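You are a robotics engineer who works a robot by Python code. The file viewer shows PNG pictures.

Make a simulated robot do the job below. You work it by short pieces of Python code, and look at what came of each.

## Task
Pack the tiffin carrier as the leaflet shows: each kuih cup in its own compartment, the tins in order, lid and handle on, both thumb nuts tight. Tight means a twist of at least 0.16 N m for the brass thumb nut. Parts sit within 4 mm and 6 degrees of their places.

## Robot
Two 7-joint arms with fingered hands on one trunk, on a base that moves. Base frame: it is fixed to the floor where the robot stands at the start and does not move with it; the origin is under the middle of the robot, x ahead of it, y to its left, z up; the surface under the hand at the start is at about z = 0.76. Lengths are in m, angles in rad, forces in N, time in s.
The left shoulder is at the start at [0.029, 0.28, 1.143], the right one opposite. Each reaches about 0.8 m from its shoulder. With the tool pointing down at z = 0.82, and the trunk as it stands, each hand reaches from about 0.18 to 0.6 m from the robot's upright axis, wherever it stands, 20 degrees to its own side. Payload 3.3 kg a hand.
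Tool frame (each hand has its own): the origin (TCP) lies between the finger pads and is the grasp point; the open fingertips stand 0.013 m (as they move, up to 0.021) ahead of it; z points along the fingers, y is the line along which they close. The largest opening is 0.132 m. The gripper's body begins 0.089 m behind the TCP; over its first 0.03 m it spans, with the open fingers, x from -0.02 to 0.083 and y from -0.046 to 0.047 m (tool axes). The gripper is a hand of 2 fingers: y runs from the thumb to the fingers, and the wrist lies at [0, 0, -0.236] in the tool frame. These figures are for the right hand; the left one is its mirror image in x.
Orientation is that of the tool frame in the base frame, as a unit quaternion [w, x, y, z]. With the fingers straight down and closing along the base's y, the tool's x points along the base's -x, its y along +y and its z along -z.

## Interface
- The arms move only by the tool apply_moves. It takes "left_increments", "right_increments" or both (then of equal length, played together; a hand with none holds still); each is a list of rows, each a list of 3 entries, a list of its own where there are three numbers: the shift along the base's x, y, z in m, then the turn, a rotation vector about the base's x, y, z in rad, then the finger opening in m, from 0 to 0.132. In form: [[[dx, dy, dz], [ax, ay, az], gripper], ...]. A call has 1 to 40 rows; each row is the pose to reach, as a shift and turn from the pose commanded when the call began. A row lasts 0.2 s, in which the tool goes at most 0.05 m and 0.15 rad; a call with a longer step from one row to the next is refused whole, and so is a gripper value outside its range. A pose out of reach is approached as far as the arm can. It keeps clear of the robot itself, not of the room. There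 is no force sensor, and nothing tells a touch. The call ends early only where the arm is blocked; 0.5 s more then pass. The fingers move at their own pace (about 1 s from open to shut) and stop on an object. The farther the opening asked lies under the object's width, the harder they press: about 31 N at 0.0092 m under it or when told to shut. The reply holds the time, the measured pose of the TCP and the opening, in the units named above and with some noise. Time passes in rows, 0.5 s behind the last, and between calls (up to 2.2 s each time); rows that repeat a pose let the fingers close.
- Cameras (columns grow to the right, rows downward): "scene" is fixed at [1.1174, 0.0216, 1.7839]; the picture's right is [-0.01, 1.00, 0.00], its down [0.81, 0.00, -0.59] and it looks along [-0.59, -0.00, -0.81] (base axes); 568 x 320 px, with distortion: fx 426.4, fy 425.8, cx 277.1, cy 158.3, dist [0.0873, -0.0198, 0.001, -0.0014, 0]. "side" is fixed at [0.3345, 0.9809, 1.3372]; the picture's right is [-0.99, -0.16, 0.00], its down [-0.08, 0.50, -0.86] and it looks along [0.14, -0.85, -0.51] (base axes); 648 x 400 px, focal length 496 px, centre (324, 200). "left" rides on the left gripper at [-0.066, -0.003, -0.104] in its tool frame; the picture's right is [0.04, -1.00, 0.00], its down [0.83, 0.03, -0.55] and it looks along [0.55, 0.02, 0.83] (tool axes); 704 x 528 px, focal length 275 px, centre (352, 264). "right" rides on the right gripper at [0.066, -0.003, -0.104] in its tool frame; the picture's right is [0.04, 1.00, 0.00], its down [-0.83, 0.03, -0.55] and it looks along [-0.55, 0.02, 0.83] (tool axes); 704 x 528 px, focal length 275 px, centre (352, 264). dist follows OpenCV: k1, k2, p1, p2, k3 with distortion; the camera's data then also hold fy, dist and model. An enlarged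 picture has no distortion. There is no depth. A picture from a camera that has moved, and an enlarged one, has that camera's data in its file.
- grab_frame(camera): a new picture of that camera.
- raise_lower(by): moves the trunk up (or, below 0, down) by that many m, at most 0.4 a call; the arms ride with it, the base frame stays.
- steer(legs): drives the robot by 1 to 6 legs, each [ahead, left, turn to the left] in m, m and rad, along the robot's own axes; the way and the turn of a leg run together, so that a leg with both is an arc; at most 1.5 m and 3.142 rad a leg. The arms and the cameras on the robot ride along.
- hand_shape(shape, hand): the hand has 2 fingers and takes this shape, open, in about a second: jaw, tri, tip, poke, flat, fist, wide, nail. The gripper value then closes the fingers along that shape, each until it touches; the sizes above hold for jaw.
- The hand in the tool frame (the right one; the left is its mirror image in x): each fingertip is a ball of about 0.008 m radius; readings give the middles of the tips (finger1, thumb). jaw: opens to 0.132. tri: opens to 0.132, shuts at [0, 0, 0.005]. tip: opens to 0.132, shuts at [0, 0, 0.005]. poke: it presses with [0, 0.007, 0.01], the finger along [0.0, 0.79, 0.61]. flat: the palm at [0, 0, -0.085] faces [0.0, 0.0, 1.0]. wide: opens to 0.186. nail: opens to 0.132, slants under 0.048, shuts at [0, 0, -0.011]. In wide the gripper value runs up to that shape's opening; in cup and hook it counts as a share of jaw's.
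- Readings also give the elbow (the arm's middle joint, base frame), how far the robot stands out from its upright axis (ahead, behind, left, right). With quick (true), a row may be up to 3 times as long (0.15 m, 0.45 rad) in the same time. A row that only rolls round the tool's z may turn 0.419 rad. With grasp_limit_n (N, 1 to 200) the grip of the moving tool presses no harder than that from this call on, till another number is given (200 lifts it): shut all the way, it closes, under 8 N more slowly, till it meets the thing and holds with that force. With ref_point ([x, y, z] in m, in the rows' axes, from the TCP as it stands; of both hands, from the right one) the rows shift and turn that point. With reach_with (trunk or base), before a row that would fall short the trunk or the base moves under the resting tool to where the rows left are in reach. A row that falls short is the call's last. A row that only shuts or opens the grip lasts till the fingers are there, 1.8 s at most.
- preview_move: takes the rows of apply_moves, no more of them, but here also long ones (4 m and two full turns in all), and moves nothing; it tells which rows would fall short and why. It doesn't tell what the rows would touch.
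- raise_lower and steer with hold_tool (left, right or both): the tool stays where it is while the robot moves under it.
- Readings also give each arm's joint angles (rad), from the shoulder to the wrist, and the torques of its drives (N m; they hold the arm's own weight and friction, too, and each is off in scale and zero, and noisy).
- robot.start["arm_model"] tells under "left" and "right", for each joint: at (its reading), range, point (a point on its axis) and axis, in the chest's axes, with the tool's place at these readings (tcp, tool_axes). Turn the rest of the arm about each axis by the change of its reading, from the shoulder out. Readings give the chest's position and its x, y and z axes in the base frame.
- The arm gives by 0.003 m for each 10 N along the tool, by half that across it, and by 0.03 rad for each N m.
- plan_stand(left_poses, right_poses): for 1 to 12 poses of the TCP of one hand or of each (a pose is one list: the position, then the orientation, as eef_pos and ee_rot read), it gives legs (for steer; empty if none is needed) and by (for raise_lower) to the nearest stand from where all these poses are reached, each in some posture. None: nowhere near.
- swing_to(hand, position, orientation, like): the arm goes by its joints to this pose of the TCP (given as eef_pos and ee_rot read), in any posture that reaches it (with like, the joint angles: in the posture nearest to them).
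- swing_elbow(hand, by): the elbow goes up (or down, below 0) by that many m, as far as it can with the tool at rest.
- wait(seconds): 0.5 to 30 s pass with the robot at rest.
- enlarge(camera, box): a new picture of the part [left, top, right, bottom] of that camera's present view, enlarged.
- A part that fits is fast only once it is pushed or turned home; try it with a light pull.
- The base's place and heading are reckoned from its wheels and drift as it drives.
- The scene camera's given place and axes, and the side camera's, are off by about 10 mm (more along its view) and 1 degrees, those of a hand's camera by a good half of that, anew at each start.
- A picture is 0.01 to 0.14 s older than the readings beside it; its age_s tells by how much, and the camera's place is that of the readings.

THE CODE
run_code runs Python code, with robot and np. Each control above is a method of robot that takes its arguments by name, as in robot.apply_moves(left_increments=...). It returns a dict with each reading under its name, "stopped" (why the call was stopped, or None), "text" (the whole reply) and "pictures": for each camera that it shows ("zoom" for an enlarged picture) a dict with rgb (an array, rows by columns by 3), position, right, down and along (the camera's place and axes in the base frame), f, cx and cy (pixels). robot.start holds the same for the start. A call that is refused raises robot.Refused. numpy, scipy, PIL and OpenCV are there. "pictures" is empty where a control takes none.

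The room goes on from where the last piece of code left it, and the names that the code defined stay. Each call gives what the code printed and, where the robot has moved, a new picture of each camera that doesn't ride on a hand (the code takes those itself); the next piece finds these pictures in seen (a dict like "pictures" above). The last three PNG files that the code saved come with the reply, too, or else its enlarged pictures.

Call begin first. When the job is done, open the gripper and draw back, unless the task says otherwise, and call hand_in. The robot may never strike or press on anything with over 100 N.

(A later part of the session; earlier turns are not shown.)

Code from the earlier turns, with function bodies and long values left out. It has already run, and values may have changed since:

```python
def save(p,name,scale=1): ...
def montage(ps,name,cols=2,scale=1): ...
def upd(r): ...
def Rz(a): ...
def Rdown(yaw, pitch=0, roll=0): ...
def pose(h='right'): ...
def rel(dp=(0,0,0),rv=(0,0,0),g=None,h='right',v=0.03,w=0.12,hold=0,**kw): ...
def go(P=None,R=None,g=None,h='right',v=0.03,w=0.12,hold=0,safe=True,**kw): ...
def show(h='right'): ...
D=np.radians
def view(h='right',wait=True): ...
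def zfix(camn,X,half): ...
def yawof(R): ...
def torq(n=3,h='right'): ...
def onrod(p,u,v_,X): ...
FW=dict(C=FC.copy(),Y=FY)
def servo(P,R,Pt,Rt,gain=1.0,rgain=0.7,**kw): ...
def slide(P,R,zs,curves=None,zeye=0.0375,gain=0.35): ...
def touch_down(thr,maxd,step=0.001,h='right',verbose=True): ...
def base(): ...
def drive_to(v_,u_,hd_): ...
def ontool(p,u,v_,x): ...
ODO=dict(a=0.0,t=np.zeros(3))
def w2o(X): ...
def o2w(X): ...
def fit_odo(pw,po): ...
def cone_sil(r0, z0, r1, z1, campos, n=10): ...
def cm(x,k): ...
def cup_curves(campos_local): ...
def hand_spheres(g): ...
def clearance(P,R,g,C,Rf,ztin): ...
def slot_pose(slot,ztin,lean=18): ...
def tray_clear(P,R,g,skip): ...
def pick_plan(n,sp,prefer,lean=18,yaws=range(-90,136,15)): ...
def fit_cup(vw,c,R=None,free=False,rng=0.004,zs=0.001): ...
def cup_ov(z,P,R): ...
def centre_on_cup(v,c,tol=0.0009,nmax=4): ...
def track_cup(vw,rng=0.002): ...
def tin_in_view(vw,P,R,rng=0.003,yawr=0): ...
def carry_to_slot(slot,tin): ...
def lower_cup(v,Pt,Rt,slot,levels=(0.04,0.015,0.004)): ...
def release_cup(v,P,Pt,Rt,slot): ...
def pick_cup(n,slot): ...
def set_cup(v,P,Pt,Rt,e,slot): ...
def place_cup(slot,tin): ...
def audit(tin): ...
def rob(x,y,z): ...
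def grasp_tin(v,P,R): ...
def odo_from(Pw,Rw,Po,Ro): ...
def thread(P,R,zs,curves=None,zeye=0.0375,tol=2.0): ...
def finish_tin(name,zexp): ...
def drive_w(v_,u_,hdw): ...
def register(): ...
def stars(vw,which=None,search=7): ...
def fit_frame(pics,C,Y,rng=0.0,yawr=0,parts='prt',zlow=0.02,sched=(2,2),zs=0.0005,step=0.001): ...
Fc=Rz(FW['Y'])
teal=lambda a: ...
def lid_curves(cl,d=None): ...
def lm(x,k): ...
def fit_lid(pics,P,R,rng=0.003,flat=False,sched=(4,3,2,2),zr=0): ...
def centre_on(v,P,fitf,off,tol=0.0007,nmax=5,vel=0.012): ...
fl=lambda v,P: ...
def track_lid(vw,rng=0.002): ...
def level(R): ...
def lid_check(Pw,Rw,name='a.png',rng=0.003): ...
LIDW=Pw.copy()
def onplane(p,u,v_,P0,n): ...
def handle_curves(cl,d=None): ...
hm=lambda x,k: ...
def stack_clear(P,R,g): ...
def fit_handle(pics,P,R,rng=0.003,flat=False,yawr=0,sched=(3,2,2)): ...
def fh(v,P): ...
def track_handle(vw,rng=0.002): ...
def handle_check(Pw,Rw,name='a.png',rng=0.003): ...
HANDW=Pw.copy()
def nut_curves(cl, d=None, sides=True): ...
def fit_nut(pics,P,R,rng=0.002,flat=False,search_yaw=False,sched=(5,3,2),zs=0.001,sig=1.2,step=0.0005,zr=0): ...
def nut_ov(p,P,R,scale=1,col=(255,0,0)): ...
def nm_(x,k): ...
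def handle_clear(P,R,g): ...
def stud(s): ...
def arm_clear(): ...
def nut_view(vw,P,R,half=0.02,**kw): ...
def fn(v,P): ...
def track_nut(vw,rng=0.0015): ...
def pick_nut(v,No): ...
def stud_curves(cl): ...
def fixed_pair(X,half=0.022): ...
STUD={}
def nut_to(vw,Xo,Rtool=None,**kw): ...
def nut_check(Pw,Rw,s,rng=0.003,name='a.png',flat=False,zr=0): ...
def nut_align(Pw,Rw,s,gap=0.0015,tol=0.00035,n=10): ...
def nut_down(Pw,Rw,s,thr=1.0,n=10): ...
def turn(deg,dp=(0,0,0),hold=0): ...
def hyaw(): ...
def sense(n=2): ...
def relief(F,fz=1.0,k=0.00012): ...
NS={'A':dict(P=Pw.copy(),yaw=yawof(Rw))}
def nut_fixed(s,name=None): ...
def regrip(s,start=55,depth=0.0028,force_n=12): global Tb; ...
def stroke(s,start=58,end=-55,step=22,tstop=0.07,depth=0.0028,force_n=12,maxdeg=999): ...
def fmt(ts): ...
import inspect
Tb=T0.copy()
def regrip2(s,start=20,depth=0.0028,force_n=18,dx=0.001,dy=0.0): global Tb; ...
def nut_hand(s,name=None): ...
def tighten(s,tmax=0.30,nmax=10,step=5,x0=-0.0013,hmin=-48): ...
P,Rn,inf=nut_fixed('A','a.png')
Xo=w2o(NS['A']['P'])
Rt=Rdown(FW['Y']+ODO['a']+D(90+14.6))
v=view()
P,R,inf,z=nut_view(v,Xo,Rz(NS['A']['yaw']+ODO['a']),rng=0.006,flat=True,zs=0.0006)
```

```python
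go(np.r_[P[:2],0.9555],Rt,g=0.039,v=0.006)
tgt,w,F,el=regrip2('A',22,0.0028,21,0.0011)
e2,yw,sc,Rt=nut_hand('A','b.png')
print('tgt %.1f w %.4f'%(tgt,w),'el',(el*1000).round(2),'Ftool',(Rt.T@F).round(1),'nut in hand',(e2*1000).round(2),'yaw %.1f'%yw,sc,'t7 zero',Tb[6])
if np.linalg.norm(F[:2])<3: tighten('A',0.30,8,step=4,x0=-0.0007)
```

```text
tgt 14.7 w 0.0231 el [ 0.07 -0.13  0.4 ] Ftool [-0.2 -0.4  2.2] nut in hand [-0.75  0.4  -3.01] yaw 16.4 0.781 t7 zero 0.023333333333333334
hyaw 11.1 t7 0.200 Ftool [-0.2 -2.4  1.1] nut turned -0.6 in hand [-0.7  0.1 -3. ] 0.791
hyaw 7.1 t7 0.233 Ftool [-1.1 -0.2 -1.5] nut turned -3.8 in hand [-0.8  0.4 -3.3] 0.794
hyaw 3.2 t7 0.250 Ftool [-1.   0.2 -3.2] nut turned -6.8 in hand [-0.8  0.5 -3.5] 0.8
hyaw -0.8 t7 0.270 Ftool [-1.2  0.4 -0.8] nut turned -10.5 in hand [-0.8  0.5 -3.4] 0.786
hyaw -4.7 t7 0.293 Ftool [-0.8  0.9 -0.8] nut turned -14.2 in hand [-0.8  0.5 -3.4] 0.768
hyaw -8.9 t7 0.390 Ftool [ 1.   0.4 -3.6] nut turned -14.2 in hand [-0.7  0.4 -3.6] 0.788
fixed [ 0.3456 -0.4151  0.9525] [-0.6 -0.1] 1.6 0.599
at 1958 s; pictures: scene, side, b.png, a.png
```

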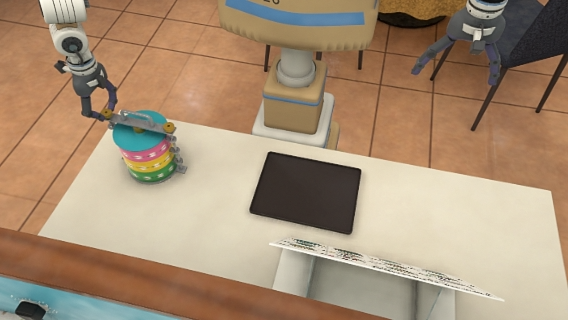

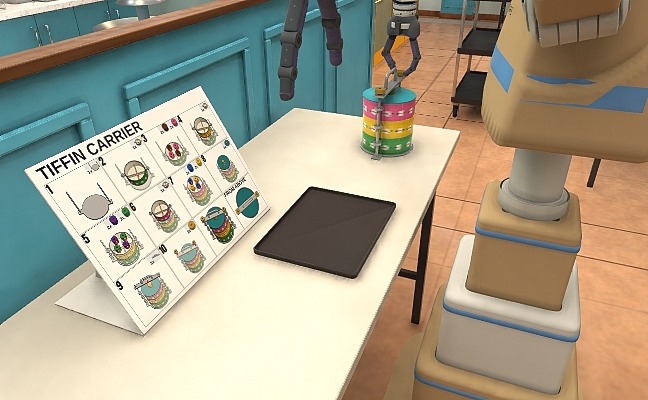

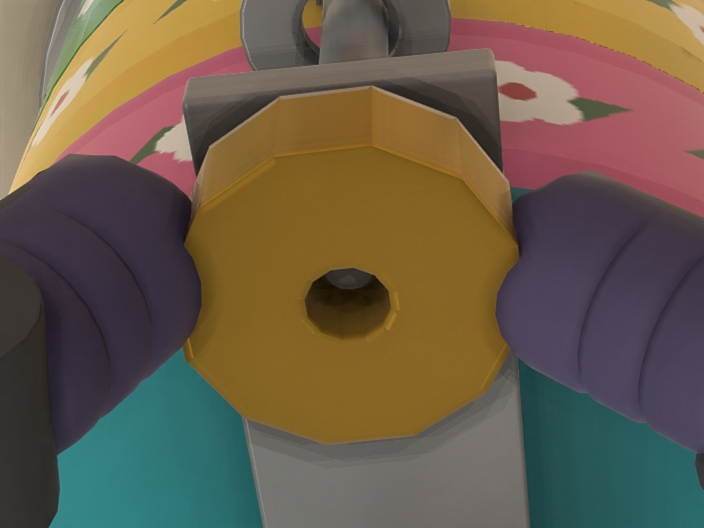

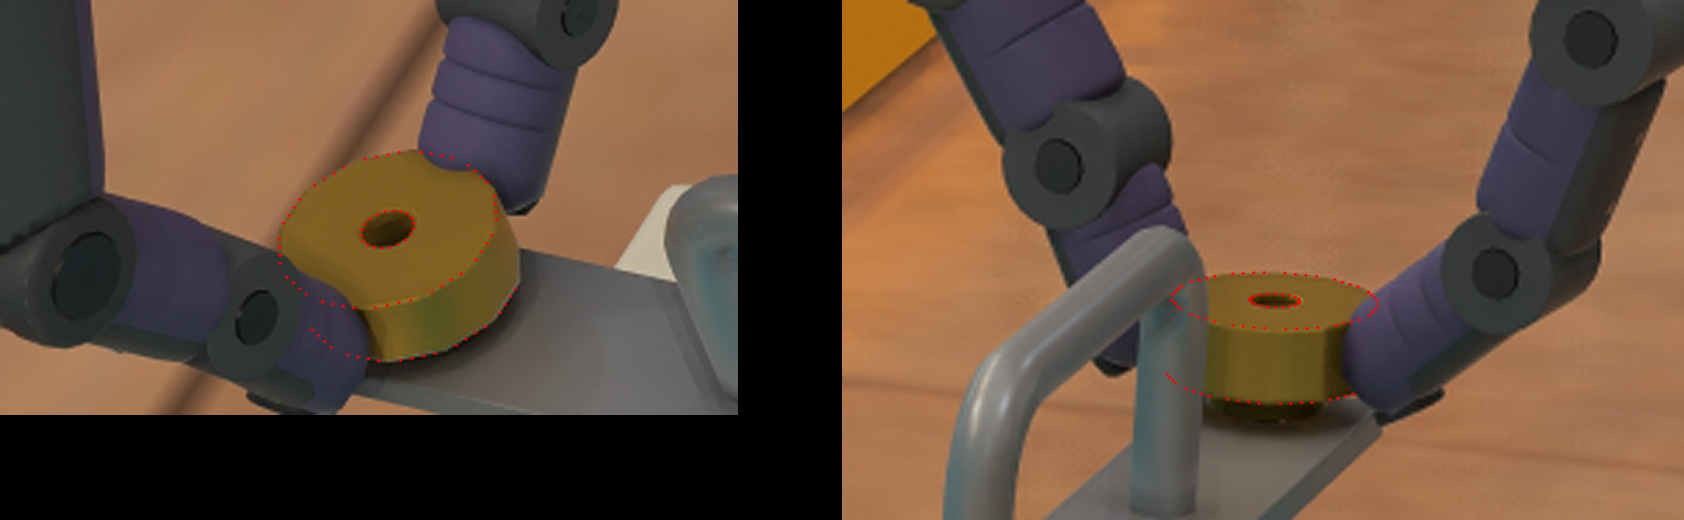

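```python
rel(g=0.039,hold=3);print('t7 free',torq(3)[6])
rel([0,0,0.02],v=0.008);rel([0,0,0.08],v=0.02)
p,R_=pose();tgtp=p+np.array([-0.02,-0.08,0.05])
go(tgtp,R_,g=0.08,v=0.025);show()
for s in 'AB':
    P,Rn,inf=nut_fixed(s,'n%s.png'%s);print(s,P,((P-STUD[s])[:2]*1000).round(1),'%.1f'%np.degrees(yawof(Rn)),'tilt',np.degrees(Rn[:2,2]).round(1),inf['score'])
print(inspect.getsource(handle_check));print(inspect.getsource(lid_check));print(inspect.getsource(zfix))
```

```text
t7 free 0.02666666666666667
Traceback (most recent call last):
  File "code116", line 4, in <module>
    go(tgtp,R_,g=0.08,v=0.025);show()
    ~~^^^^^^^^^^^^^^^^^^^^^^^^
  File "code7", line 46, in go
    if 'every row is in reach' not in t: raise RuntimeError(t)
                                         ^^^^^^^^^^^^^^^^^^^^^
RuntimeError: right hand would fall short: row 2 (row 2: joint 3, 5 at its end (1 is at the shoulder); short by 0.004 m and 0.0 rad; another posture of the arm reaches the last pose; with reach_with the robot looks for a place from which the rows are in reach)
at 1964 s; pictures: scene, side
```

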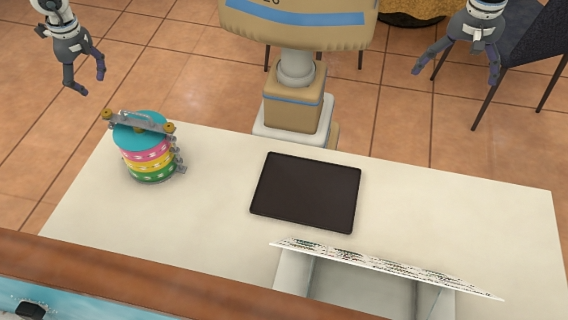

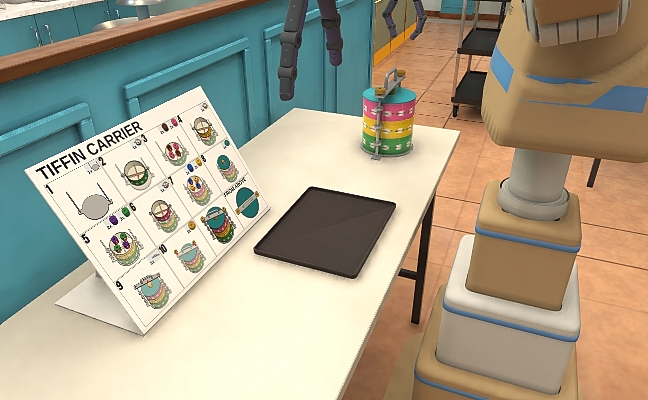

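```python
rel(g=0.10,hold=3)
r=upd(robot.raise_lower(by=0.06));print(r['stopped']);show();show('left') if 'h' in inspect.signature(show).parameters else None
for s in 'AB':
    P,Rn,inf=nut_fixed(s);print(s,P,((P-STUD[s])[:2]*1000).round(1),'%.1f'%np.degrees(yawof(Rn)),'tilt',np.degrees(Rn[:2,2]).round(1),inf['score'])
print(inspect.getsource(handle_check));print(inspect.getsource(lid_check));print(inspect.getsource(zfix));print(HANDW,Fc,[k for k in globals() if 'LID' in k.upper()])
```

```text
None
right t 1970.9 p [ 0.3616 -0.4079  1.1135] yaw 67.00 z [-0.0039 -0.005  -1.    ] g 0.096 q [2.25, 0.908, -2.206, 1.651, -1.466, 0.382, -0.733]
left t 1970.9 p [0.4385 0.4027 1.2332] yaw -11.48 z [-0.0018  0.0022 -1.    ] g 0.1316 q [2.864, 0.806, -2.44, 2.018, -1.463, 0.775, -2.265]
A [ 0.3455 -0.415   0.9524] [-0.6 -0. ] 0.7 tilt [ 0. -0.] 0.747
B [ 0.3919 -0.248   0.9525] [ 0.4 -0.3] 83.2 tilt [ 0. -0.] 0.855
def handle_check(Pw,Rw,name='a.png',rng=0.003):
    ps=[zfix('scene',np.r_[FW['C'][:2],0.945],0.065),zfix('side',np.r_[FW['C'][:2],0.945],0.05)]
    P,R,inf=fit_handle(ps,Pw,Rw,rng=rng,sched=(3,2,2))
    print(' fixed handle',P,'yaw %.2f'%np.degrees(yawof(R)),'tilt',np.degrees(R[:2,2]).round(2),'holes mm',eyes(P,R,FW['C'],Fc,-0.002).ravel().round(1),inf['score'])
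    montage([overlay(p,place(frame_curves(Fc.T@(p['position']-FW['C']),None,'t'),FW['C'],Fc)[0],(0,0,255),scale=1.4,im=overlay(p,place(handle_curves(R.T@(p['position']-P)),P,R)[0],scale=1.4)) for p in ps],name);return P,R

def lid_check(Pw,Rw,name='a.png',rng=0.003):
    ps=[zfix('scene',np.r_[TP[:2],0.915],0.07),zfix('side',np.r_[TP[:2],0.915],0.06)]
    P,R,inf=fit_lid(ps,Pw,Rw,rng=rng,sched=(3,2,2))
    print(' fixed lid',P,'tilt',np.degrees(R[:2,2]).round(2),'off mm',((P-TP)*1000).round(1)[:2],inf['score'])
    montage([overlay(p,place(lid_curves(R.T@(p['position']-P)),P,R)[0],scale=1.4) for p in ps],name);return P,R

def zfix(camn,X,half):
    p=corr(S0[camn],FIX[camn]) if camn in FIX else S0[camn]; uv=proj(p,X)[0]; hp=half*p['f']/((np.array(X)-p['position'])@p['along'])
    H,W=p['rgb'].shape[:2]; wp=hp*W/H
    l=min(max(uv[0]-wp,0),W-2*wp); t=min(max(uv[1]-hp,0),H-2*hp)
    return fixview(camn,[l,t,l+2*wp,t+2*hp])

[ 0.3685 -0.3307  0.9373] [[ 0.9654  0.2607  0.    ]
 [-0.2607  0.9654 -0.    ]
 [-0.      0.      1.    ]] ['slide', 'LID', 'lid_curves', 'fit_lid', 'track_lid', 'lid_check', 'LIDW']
at 1971 s; pictures: scene, side, 4935_zoom.png, 4936_zoom.png, 4937_zoom.png
```

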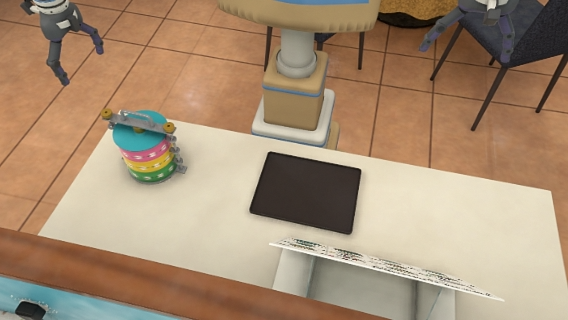

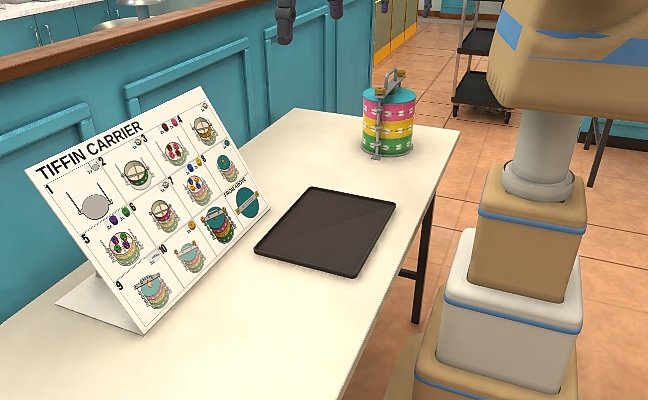

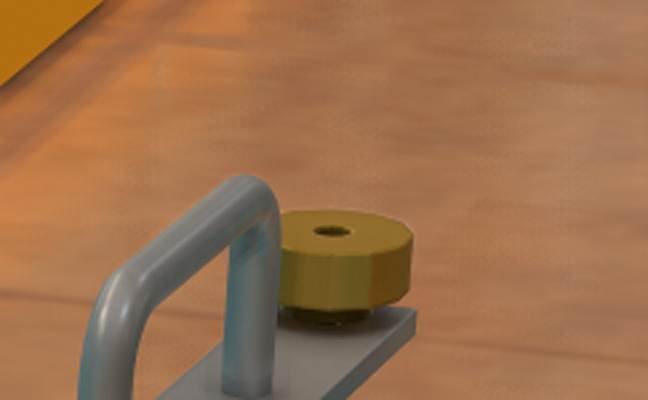

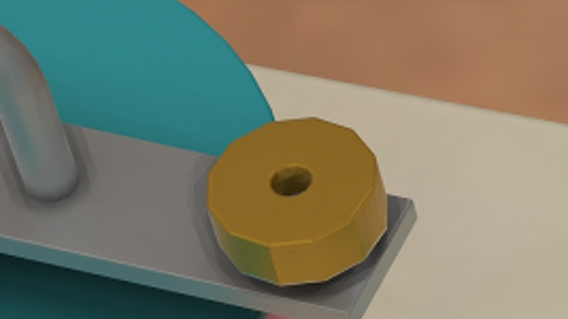

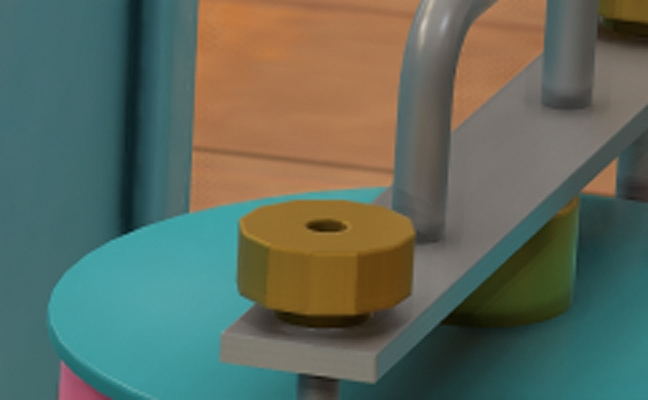

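```python
robot.wait(seconds=3)
Ph,Rh=handle_check(HANDW,Fc,'h.png')
Pl,Rl=lid_check(LIDW if np.ndim(LIDW)==1 and len(LIDW)==3 else LIDW[0],Fc,None or 'l.png')
from PIL import Image
a=zfix('scene',np.r_[FW['C'][:2],0.87],0.125)['rgb'];b=zfix('side',np.r_[FW['C'][:2],0.87],0.125)['rgb']
c=robot.enlarge(camera='side',box=[100,180,290,320])['pictures']['zoom']['rgb']
ims=[Image.fromarray(x) for x in (a,b,c)];ims=[im.resize((int(im.width*480/im.height),480)) for im in ims]
W=sum(i.width for i in ims);M=Image.new('RGB',(W,480));x=0
for i in ims: M.paste(i,(x,0));x+=i.width
M.save('f.png')
for s in 'AB':
    P,Rn,inf=nut_fixed(s);print(s,P,'%.1f'%np.degrees(yawof(Rn)),inf['score'])
```

```text
fixed handle [ 0.3685 -0.3308  0.9374] yaw -15.48 tilt [-0.02 -0.01] holes mm [ -1.    0.2 174.6   0.1   0.2 174.7] 0.576
 fixed lid [ 0.37   -0.3331  0.9112] tilt [-0.01  0.13] off mm [ 0.7 -0.8] 0.645
A [ 0.3455 -0.4151  0.9524] 0.7 0.749
B [ 0.3919 -0.248   0.9525] 83.5 0.858
at 1974 s; pictures: scene, side, h.png, l.png
```

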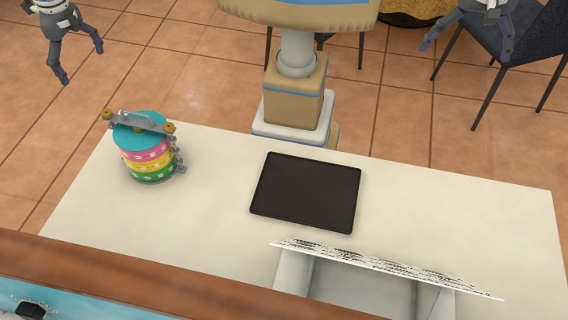

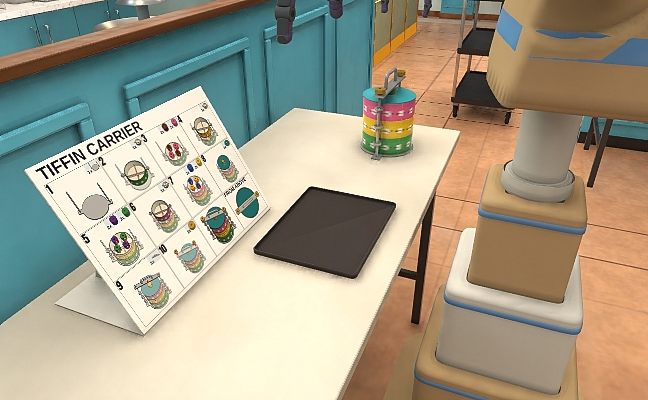

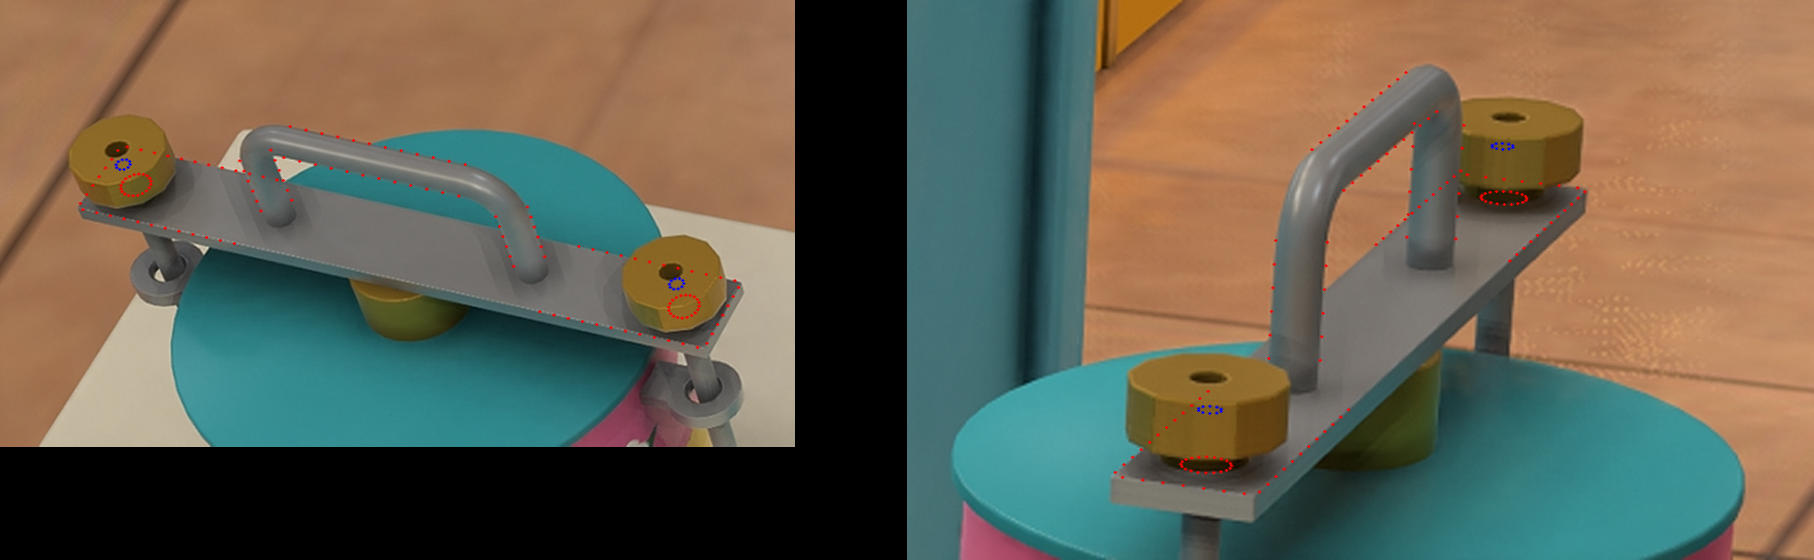

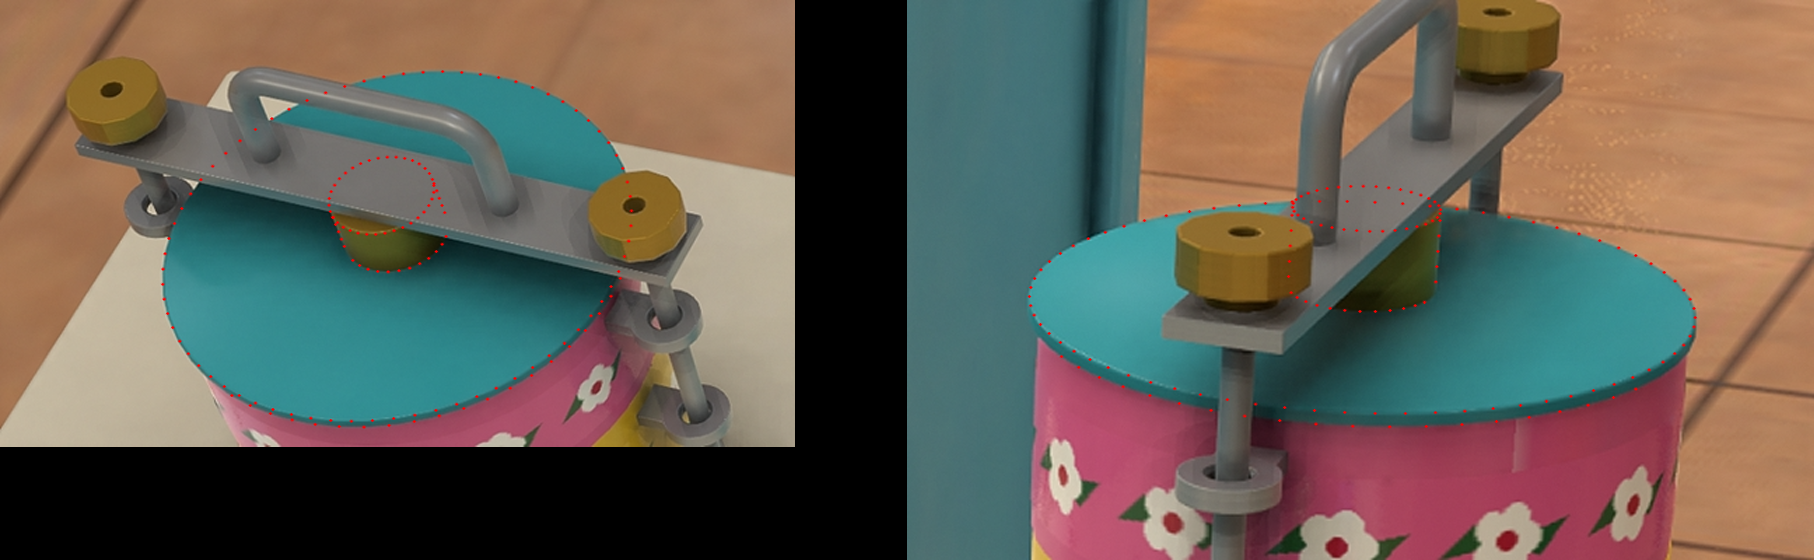

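```python
M.save('final_overview.png');print(M.size)
```

```text
(2408, 480)
at 1974 s; pictures: none, as the robot has not moved
```

```python
montage([np.array(ims[0]),np.array(ims[1])],'a.png');save(np.array(ims[2]),'b.png')
```

```text
Traceback (most recent call last):
  File "code120", line 1, in <module>
    montage([np.array(ims[0]),np.array(ims[1])],'a.png');save(np.array(ims[2]),'b.png')
                                                         ~~~~^^^^^^^^^^^^^^^^^^^^^^^^^^
  File "code1", line 5, in save
    im=Image.fromarray(np.asarray(p['rgb']).astype(np.uint8))
                                  ~^^^^^^^
IndexError: only integers, slices (`:`), ellipsis (`...`), numpy.newaxis (`None`) and integer or boolean arrays are valid indices
at 1974 s; pictures: a.png
```

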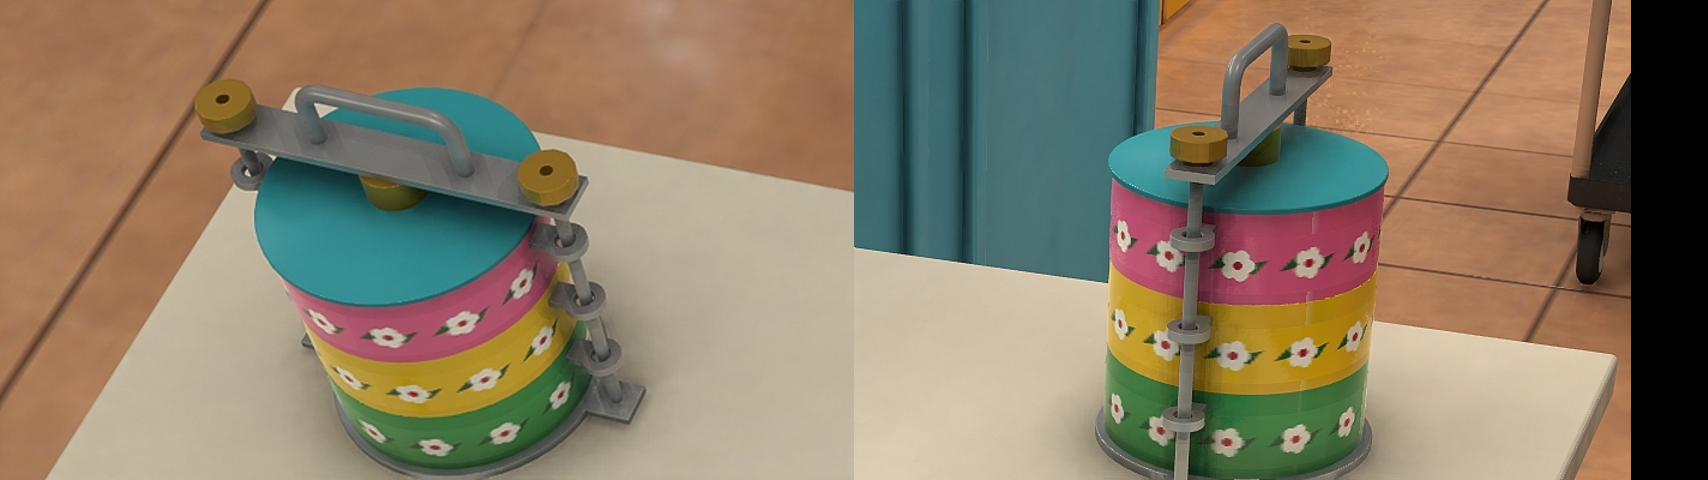

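Request:
hand_in()

```text
Handed in.
```

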